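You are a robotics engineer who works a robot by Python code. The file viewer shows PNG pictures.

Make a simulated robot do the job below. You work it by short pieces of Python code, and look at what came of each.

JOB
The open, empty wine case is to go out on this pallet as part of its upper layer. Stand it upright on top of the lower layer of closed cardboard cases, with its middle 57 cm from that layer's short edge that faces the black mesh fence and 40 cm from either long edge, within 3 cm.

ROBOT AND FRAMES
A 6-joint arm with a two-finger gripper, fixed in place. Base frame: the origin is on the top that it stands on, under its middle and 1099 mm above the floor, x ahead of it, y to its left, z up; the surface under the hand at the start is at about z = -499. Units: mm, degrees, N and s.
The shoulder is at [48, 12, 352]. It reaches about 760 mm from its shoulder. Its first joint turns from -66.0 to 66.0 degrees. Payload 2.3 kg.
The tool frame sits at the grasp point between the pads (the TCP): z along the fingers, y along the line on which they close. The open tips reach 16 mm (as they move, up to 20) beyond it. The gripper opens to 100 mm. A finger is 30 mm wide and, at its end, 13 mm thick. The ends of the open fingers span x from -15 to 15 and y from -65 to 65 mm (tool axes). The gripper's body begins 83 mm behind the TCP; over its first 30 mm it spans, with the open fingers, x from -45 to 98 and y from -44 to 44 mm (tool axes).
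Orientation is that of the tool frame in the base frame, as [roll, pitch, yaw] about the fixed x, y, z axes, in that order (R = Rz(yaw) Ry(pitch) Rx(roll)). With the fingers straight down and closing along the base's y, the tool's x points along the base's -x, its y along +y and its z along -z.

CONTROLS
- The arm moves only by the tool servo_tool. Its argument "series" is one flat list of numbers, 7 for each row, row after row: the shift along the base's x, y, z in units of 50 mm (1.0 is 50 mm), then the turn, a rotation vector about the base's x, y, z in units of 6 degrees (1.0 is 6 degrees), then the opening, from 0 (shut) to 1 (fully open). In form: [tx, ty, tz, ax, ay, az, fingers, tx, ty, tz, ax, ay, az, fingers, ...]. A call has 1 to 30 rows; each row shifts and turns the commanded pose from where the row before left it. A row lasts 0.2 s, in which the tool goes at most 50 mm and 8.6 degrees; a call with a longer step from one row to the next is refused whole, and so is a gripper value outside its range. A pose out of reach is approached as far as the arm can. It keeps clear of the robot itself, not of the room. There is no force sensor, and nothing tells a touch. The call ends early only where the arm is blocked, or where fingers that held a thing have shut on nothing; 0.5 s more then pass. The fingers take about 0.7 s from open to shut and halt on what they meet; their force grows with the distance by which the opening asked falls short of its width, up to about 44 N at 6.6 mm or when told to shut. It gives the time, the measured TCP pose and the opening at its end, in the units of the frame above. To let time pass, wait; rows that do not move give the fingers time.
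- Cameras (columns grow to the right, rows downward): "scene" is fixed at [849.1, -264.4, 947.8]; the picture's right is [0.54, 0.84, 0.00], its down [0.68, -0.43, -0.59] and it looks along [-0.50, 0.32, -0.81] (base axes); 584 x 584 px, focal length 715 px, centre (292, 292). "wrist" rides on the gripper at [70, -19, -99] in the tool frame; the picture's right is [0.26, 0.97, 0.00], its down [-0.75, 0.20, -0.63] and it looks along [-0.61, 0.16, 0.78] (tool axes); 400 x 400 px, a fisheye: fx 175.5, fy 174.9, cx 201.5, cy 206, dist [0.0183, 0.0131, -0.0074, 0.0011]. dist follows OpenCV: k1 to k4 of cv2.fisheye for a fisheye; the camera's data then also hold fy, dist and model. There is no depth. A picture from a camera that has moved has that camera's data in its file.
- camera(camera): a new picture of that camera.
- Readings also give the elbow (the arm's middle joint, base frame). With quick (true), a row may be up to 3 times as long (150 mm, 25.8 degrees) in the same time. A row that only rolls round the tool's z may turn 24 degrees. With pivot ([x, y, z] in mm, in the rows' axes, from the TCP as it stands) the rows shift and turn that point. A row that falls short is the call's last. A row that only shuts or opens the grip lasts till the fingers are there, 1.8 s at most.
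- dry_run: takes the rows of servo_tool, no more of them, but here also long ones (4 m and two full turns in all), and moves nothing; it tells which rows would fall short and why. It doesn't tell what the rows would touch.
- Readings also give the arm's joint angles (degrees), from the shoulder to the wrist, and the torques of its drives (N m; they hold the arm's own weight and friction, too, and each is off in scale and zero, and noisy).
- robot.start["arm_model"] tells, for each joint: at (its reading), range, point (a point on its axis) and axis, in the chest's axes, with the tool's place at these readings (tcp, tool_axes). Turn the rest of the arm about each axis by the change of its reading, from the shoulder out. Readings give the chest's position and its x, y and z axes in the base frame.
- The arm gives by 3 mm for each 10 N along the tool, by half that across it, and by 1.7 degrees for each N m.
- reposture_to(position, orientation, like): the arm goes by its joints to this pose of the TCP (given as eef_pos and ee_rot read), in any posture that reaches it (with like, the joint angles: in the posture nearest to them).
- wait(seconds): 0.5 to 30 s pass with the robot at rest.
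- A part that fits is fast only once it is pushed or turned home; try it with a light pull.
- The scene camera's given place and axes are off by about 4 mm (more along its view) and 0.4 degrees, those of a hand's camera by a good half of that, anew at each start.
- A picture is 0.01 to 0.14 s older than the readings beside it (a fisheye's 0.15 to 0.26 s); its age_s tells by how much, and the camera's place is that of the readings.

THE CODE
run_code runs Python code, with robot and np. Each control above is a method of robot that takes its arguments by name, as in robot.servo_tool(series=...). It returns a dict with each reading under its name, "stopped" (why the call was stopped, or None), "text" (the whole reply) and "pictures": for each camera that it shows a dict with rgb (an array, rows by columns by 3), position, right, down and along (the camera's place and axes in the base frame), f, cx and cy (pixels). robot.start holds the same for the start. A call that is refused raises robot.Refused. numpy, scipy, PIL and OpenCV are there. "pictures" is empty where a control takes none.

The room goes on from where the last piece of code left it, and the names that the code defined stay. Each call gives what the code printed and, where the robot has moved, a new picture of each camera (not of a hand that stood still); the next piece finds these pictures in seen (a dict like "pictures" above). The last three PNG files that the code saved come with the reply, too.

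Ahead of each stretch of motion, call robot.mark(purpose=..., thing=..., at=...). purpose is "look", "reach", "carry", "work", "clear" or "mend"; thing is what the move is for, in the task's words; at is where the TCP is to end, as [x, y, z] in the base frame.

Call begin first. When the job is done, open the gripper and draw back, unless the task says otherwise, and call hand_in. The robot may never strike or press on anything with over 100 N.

Request:
begin()

```text
The code runs in /workdir/runs/start0.
time: 0.0
eef_pos: [317.5, 80.5, 376.1]
ee_rot: [-180.0, 0.1, 180.0]
width: 100.1
joint angles: [-14.2, 2.8, 0.0, 107.2, 0.0, 69.9, 14.2]
joint torques: [-0.33, -4.56, -0.16, -3.49, -0.08, -0.03, 0.04]
elbow: [86.4, 21.7, 648.9]
chest position: [0.1, -0.6, 351.7]
chest axes: [[1.0, 0.0, 0.0], [0.0, 1.0, 0.0], [0.0, 0.0, 1.0]]
at 0 s; pictures: scene, wrist
```

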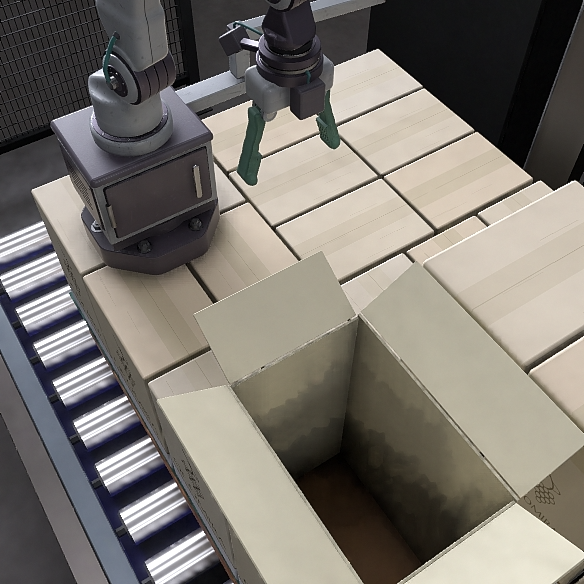

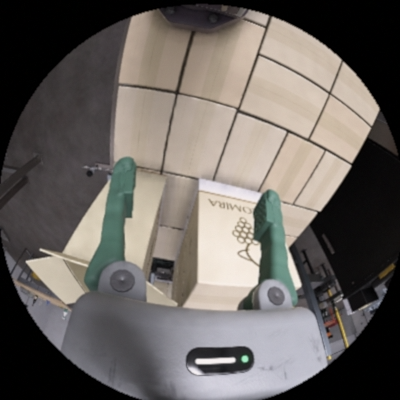

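```python
import numpy as np, cv2
from PIL import Image
s=robot.start
for k,v in s.items():
    if k!='pictures': print(k,v)
for c,p in s['pictures'].items():
    print(c,{k:(v if k!='rgb' else v.shape) for k,v in p.items()})
sc=s['pictures']['scene']; wr=s['pictures']['wrist']
Image.fromarray(sc['rgb']).resize((1752,1752),Image.LANCZOS).save('scene0.png')
Image.fromarray(wr['rgb']).resize((1600,1600),Image.LANCZOS).save('wrist0.png')
```

```text
stopped None
text time: 0.0
eef_pos: [317.5, 80.5, 376.1]
ee_rot: [-180.0, 0.1, 180.0]
width: 100.1
joint angles: [-14.2, 2.8, 0.0, 107.2, 0.0, 69.9, 14.2]
joint torques: [-0.33, -4.56, -0.16, -3.49, -0.08, -0.03, 0.04]
elbow: [86.4, 21.7, 648.9]
chest position: [0.1, -0.6, 351.7]
chest axes: [[1.0, 0.0, 0.0], [0.0, 1.0, 0.0], [0.0, 0.0, 1.0]]
time 0.0
eef_pos [317.5, 80.5, 376.1]
ee_rot [-180.0, 0.1, 180.0]
width 100.1
joint angles [-14.2, 2.8, 0.0, 107.2, 0.0, 69.9, 14.2]
joint torques [-0.33, -4.56, -0.16, -3.49, -0.08, -0.03, 0.04]
elbow [86.4, 21.7, 648.9]
chest position [0.1, -0.6, 351.7]
chest axes [[1.0, 0.0, 0.0], [0.0, 1.0, 0.0], [0.0, 0.0, 1.0]]
arm_model {'at': [-14.18, 2.78, 0.0, 107.2, -0.01, 69.93, 14.21], 'range': [[-64.0, 64.0], [-84.0, 118.0], [0.0, 0.0], [2.0, 147.0], [-164.0, 164.0], [-115.0, 115.0], [-172.0, 172.0]], 'point': [[0.0, 0.0, -112.0], [48.5, 12.3, 0.0], [52.7, 13.3, 89.0], [87.7, 22.2, 295.4], [167.1, 42.2, 293.3], [317.7, 80.3, 236.9], [317.8, 80.3, 173.9]], 'axis': [[0.0, 0.0, -1.0], [-0.245, 0.9695, 0.0], [0.0, 0.0, 0.0], [-0.245, 0.9695, 0.0], [0.9112, 0.2303, -0.3416], [-0.2451, 0.9695, -0.0002], [0.0016, 0.0002, -1.0]], 'slides': [False, False, False, False, False, False, False], 'tcp': [318.0, 80.3, 23.9], 'tool_axes': [[-1.0, 0.0003, -0.0016], [0.0003, 1.0, 0.0002], [0.0016, 0.0002, -1.0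]]}
scene {'position': array([ 849.1, -264.4,  947.8]), 'right': array([0.5404, 0.8414, 0.    ]), 'down': array([ 0.6774, -0.435 , -0.5932]), 'along': array([-0.4992,  0.3206, -0.805 ]), 'f': 715.0, 'cx': 292.0, 'cy': 292.0, 'age_s': 0.036, 'rgb': (584, 584, 3)}
wrist {'position': array([246.8,  62.8, 473.7]), 'right': array([-2.588e-01,  9.660e-01, -6.000e-04]), 'down': array([0.7493, 0.2011, 0.631 ]), 'along': array([ 0.6096,  0.1628, -0.7758]), 'f': 175.5, 'cx': 201.5, 'cy': 206.0, 'fy': 174.9, 'dist': array([ 0.0183,  0.0131, -0.0074,  0.0011]), 'model': 'fisheye', 'age_s': 0.256, 'rgb': (400, 400, 3)}
at 0 s; pictures: scene0.png, wrist0.png
```

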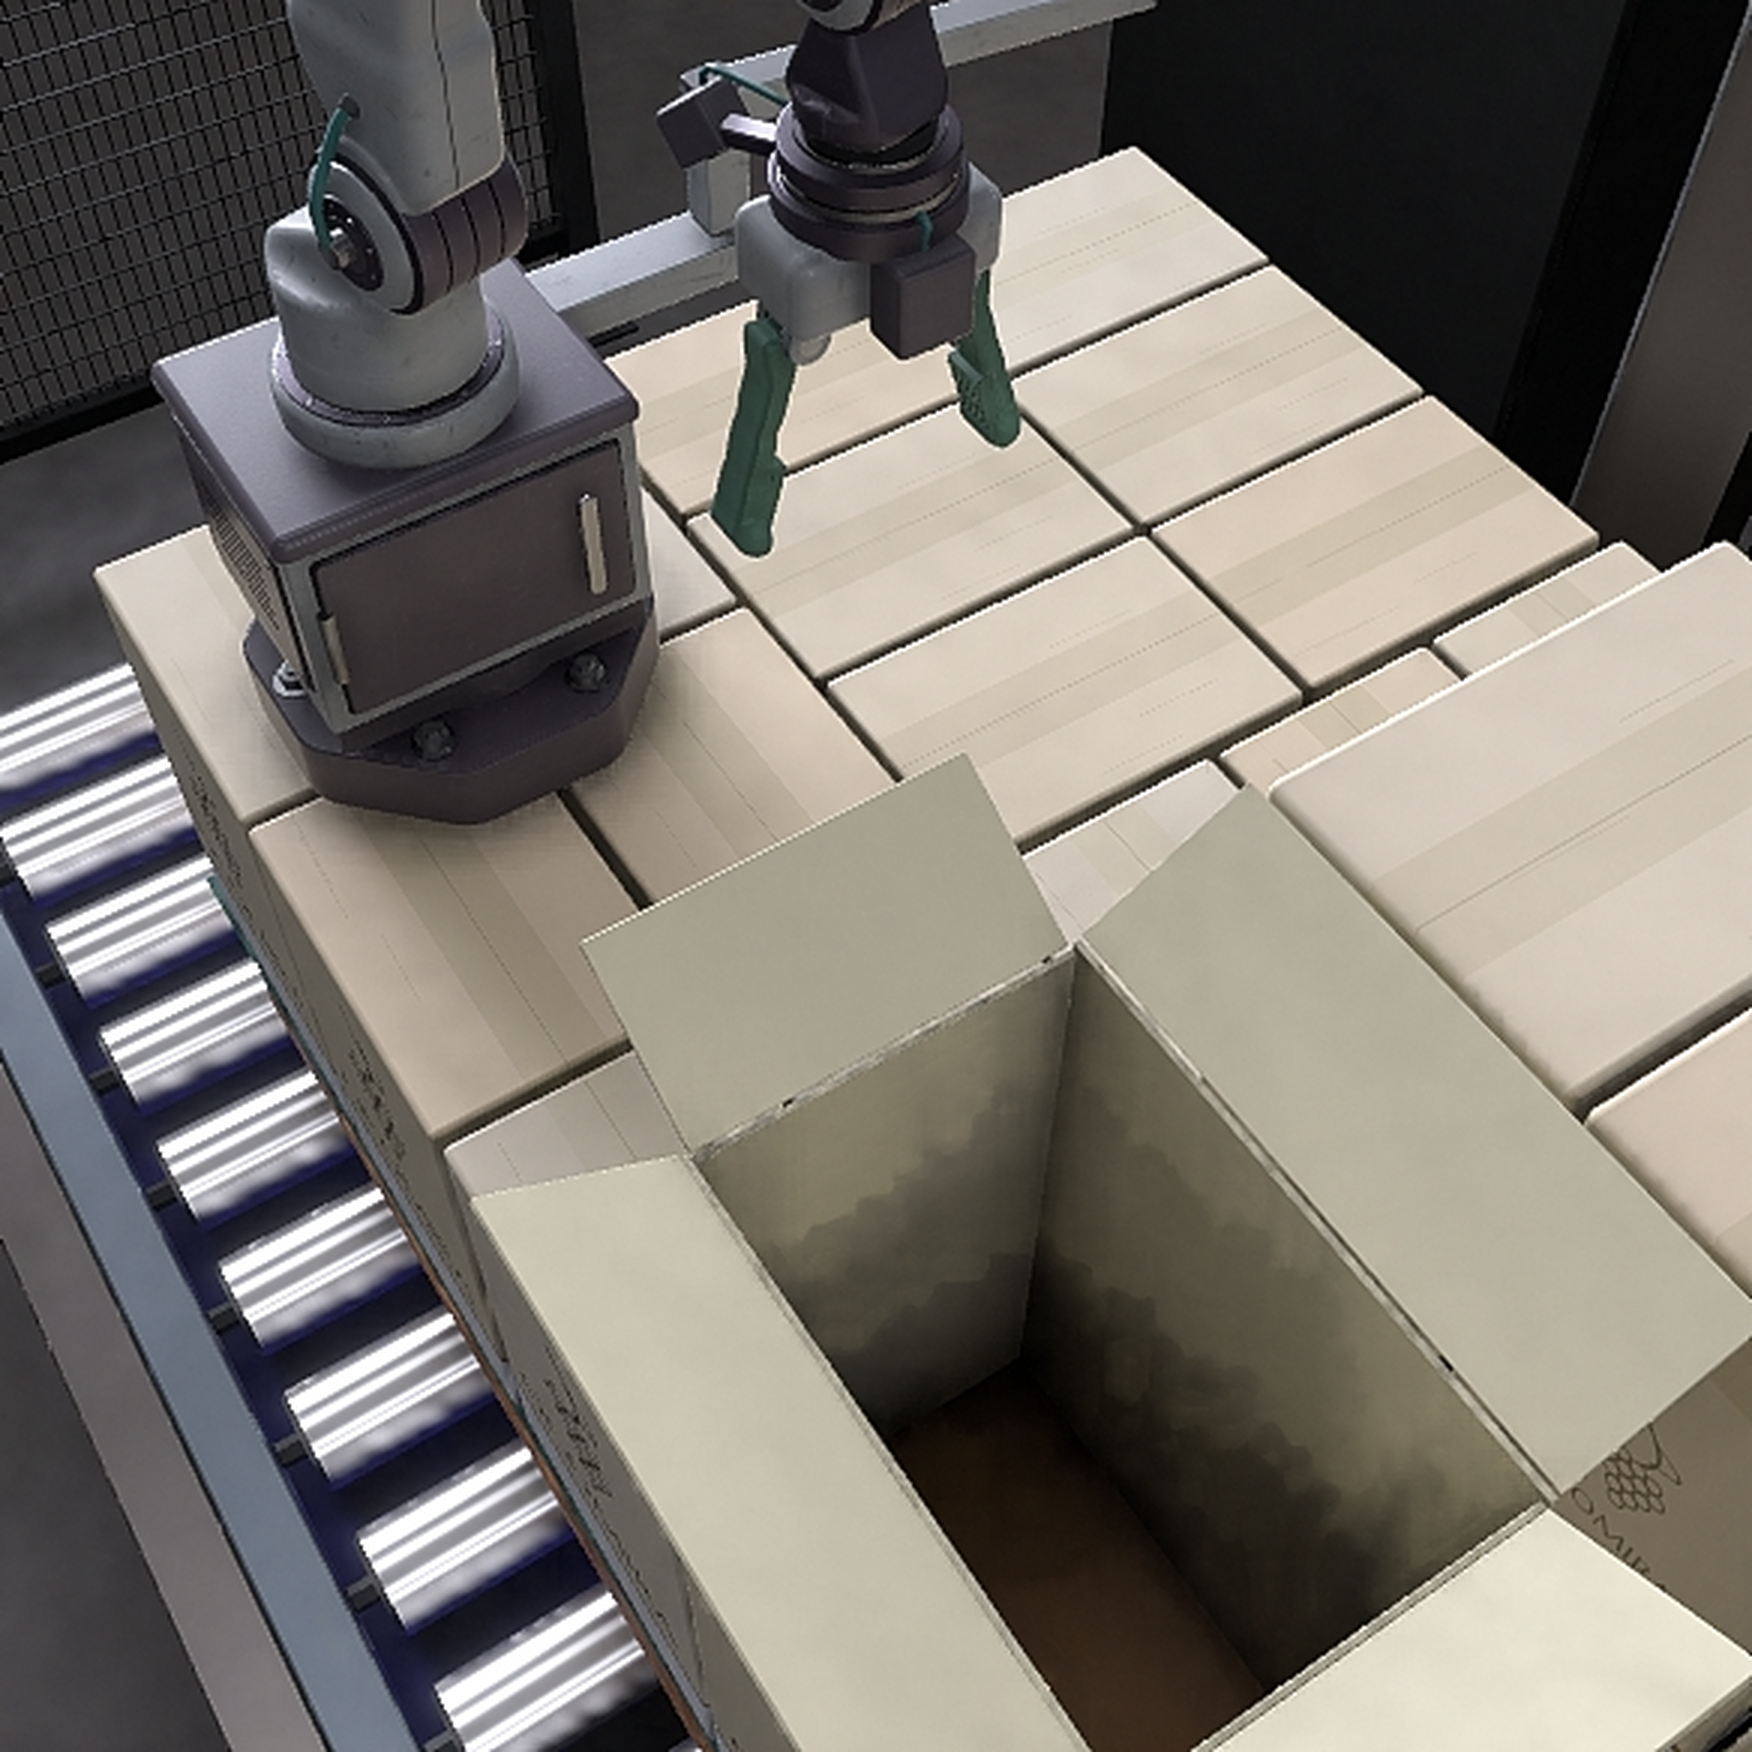

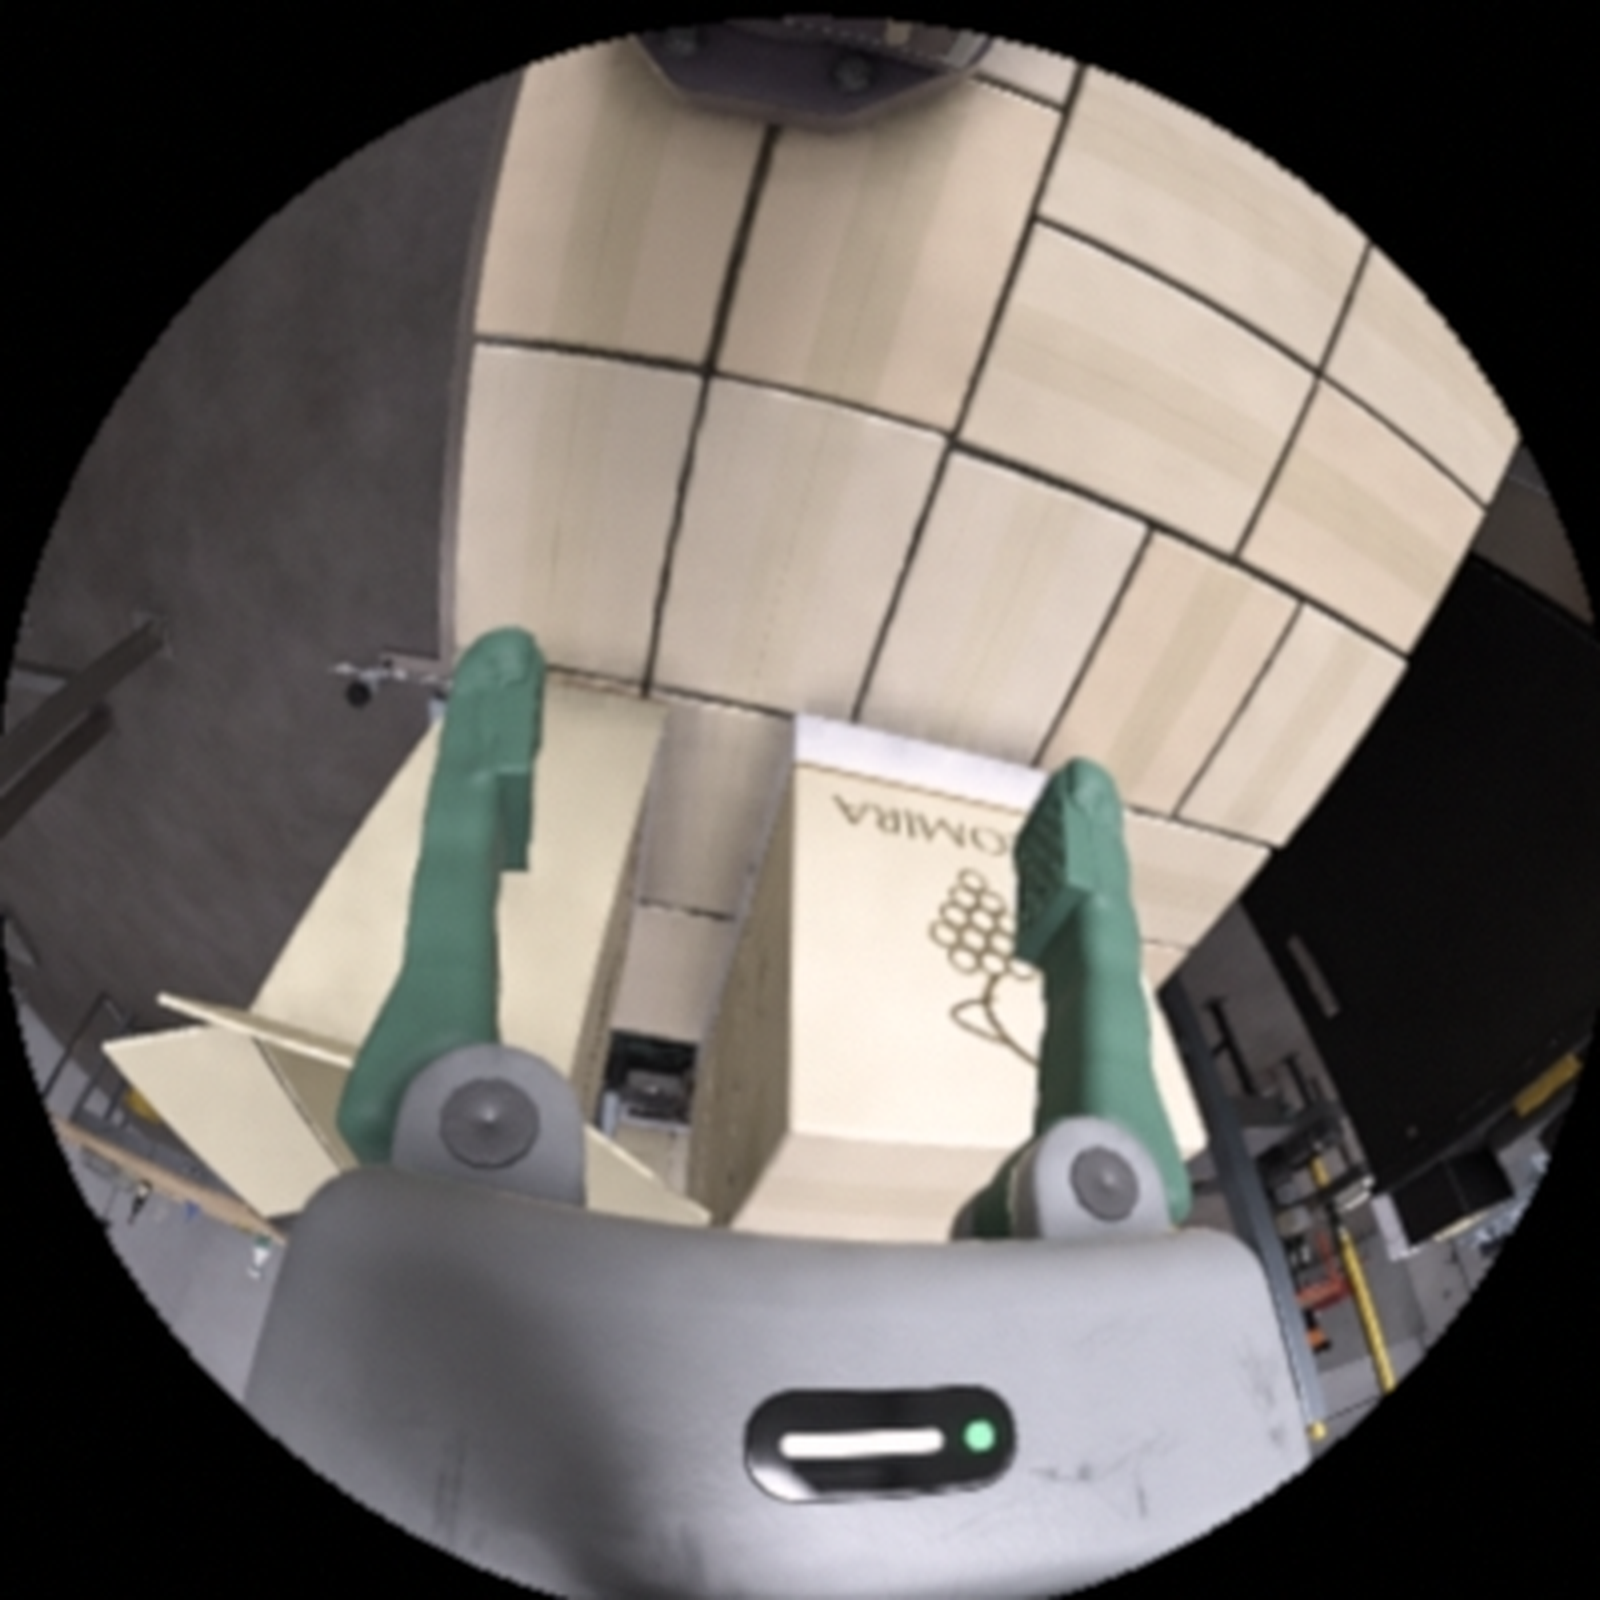

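```python
def ray(c,u,v):
    if c.get('model')=='fisheye':
        K=np.array([[c['f'],0,c['cx']],[0,c['fy'],c['cy']],[0,0,1.]])
        xd=(u-c['cx'])/c['f']; yd=(v-c['cy'])/c['fy']; td=np.hypot(xd,yd); k=c['dist']; t=td
        for i in range(20):
            f=t*(1+k[0]*t**2+k[1]*t**4+k[2]*t**6+k[3]*t**8)-td
            t-=f/(1+3*k[0]*t**2+5*k[1]*t**4+7*k[2]*t**6+9*k[3]*t**8)
        d=np.array([np.sin(t)*xd/td,np.sin(t)*yd/td,np.cos(t)])
    else:
        d=np.array([(u-c['cx'])/c['f'],(v-c['cy'])/c['f'],1.])
    d=d[0]*np.array(c['right'])+d[1]*np.array(c['down'])+d[2]*np.array(c['along'])
    return np.array(c['position'],float),d/np.linalg.norm(d)
def proj(c,P):
    P=np.asarray(P,float)-np.array(c['position'])
    x=P@np.array(c['right']);y=P@np.array(c['down']);z=P@np.array(c['along'])
    if c.get('model')=='fisheye':
        r=np.hypot(x,y)+1e-9;t=np.arctan2(r,z);k=c['dist']
        td=t*(1+k[0]*t**2+k[1]*t**4+k[2]*t**6+k[3]*t**8)
        return np.stack([c['cx']+c['f']*td*x/r,c['cy']+c['fy']*td*y/r],-1)
    return np.stack([c['cx']+c['f']*x/z,c['cy']+c['f']*y/z],-1)
def onz(c,u,v,z=0):
    o,d=ray(c,u,v); return o+d*(z-o[2])/d[2]
def tri(rs):
    A=np.zeros((3,3));b=np.zeros(3)
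    for o,d in rs:
        M=np.eye(3)-np.outer(d,d);A+=M;b+=M@o
    p=np.linalg.solve(A,b)
    return p.round(1),[round(float(np.linalg.norm(np.cross(p-o,d))),1) for o,d in rs]
S=lambda u,v:((u+.5)/3-.5,(v+.5)/3-.5)
W=lambda u,v:((u+.5)/4-.5,(v+.5)/4-.5)
pairs={'a':((1143,530),(1320,374)),'b':((822,682),(1035,214)),'c':((1307,697),(1236,560)),'d':((742,603),(1068,110)),'e':((1428,394),(1487,508)),'f':((441,1145),(474,341)),'g':((1216,757),(1153,524)),'h':((1430,643),(1304,597)),'i':((1604,540),(1408,658)),
'flapL':((582,941),(160,997)),'flap2':((472,1198),(105,1047)),'flapR':((1250,787),(710,1217)),'upper':((1272,785),(790,1130)),'rim':((697,1155),(247,1030)),'upper2':((1728,542),(1205,1143))}
for k,(a,b) in pairs.items():
    print(k,tri([ray(sc,*S(*a)),ray(wr,*W(*b))]),onz(sc,*S(*a)).round(1),onz(wr,*W(*b)).round(1))
for p in [(94,572),(1135,147),(1271,262),(249,829),(608,360)]:
    print(p,onz(sc,*S(*p)).round(1))
def ortho(c,z,x0=-300,x1=1100,y0=-400,y1=900,s=1.0):
    xs=np.arange(x0,x1,s);ys=np.arange(y0,y1,s)
    X,Y=np.meshgrid(xs,ys,indexing='ij')
    uv=proj(c,np.stack([X,Y,np.full_like(X,z)],-1)).astype(np.float32)
    return cv2.remap(c['rgb'],uv[...,0],uv[...,1],cv2.INTER_CUBIC)
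Image.fromarray(ortho(sc,0)).save('o_s.png');Image.fromarray(ortho(wr,0)).save('o_w.png')
```

```text
a (array([121.8, 403.6,  -1.3]), [4.1, 4.1]) [124.9 397.7   0. ] [121.3 407.8   0. ]
b (array([113.7, 172.1, -14.6]), [2.8, 2.8]) [123.9 162.9   0. ] [118.7 171.4   0. ]
c (array([282.8, 404.9,  -3.7]), [5.7, 5.7]) [287.2 395.4   0. ] [282.5 409.2   0. ]
d (array([ 28.7, 169.5, -20.5]), [5.3, 5.3]) [ 43.6 155.7   0. ] [ 40.1 169.5   0. ]
e (array([120.8, 637.5,  -0.9]), [4.0, 4.0]) [125.1 631.5  -0. ] [119.  642.3   0. ]
f (array([ 280.6, -159. ,   -8.7]), [2.5, 2.5]) [ 283.7 -161.7    0. ] [ 281.4 -152.9    0. ]
g (array([286. , 333.7, -13.5]), [2.4, 2.4]) [294.4 322.5   0. ] [285.2 328.9   0. ]
h (array([284.3, 498.6, -14. ]), [2.4, 2.4]) [293.7 484.6   0. ] [283.  489.2   0. ]
i (array([282.9, 639.9,  -0.7]), [4.6, 4.6]) [286.6 633.2   0. ] [281.9 646.2   0. ]
flapL (array([ 465.1, -127.8,  373.1]), [3.5, 3.5]) [211.7 -43.3   0. ] [1276.5 -815.1    0. ]
flap2 (array([ 533.2, -200. ,  378.1]), [3.8, 3.8]) [ 319.  -161.9    0. ] [ 1662.5 -1212.2     0. ]
flapR (array([530.3,  95.2, 375.5]), [3.2, 3.2]) [322.2 325.1   0. ] [1637.3  235.1    0. ]
upper (array([513.5, 124.6, 338.6]), [2.3, 2.3]) [327.8 336.5   0. ] [1190.5  288.4    0. ]
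rim (array([ 535.7, -129.4,  340.6]), [2.0, 2.0]) [358.2 -56.3   0. ] [1277.1 -614.3    0. ]
upper2 (array([513.4, 356.5, 336.5]), [0.7, 0.7]) [329.4 696.7   0. ] [1170. 1082.   -0.]
(94, 572) [-193.6 -165.3    0. ]
(1135, 147) [-195.5  631.1    0. ]
(1271, 262) [-37.8 631.1   0. ]
(249, 829) [  43.9 -163.8    0. ]
(608, 360) [-196.4  193.6    0. ]
at 0 s; pictures: o_s.png, o_w.png
```

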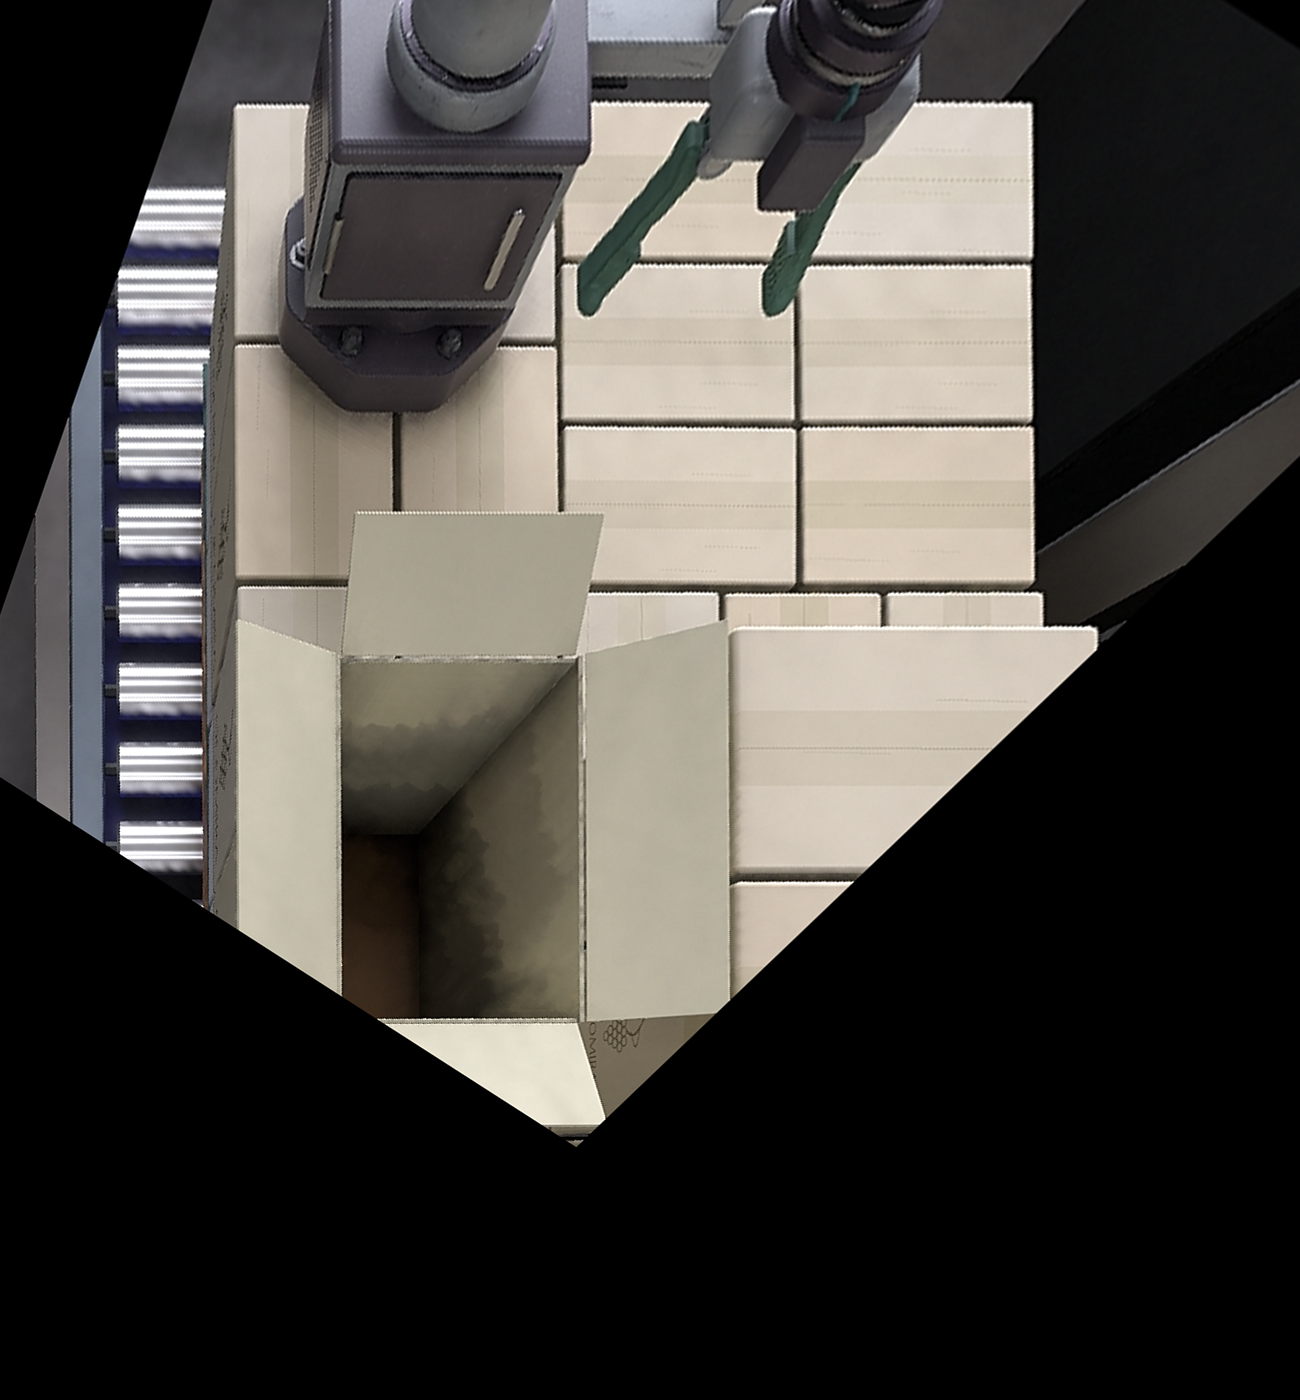

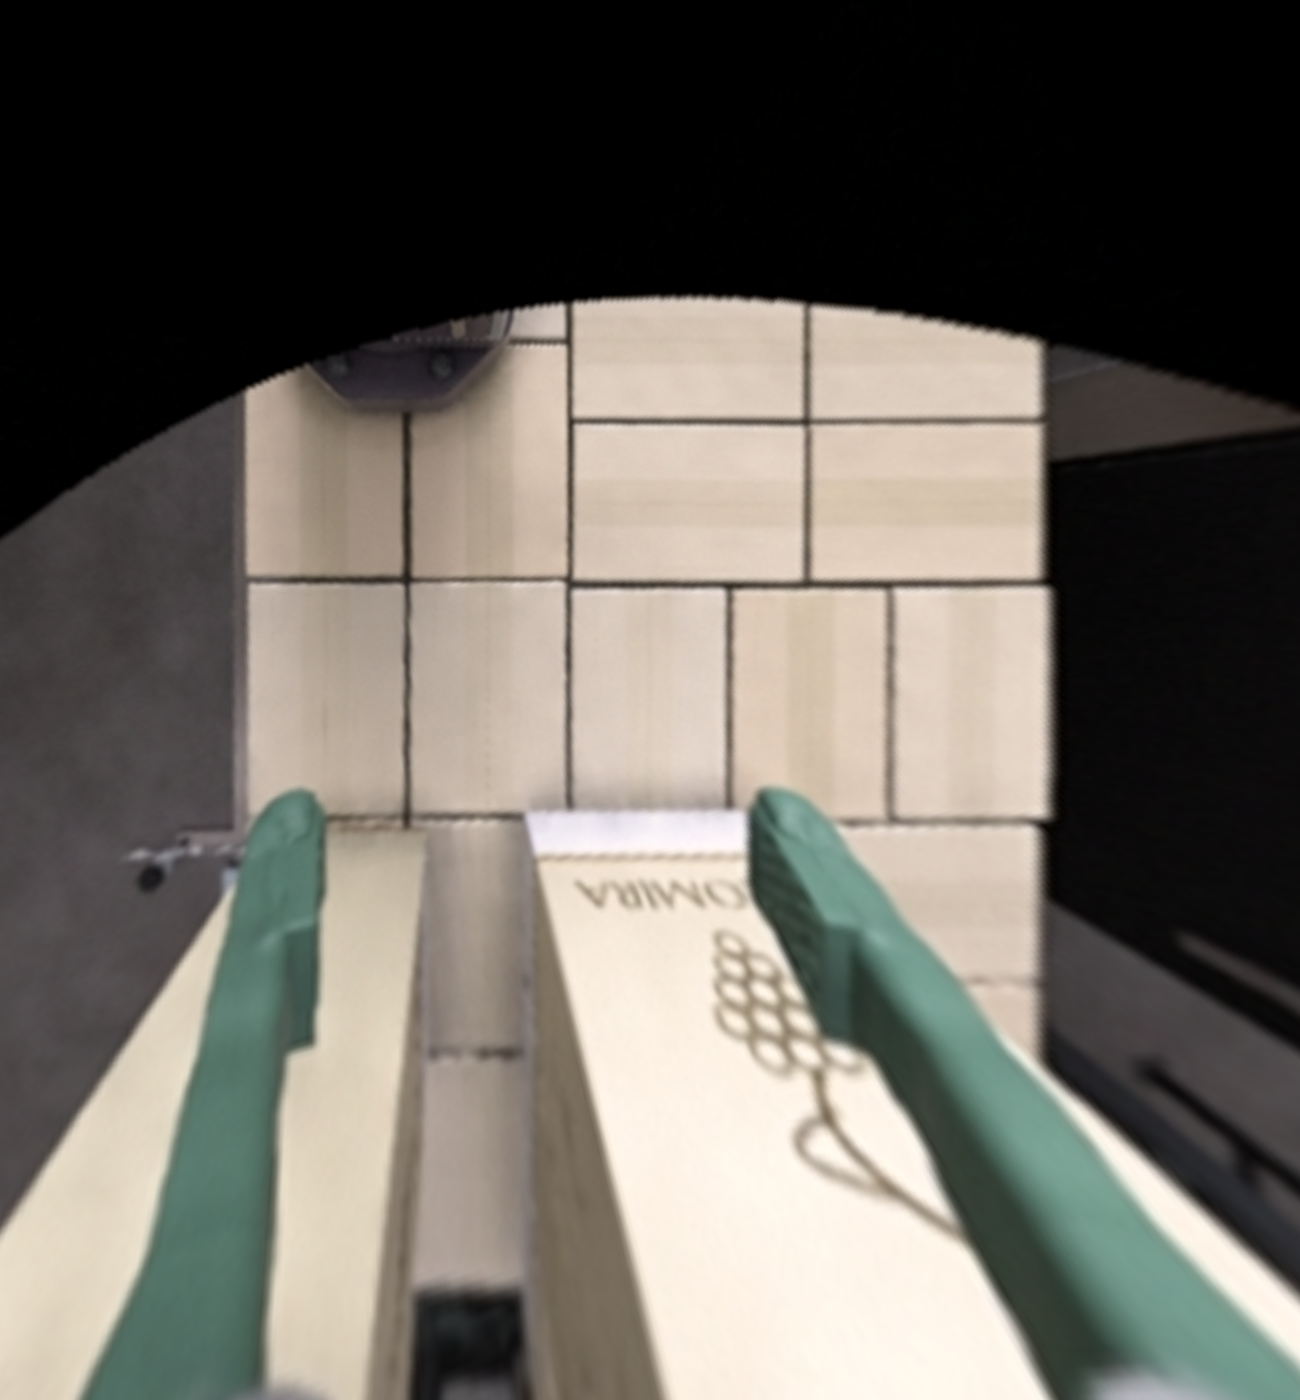

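```python
def crop(c,u0,v0,u1,v1,k,name,gain=1.0):
    im=np.clip(c['rgb'][v0:v1,u0:u1].astype(float)*gain,0,255).astype(np.uint8)
    Image.fromarray(im).resize(((u1-u0)*k,(v1-v0)*k),Image.BICUBIC).save(name)
crop(sc,140,235,440,435,6,'c1.png')
crop(sc,384,384,584,584,8,'c2.png')
crop(wr,10,150,210,330,8,'c3.png')
```

```text
at 0 s; pictures: c1.png, c2.png, c3.png
```

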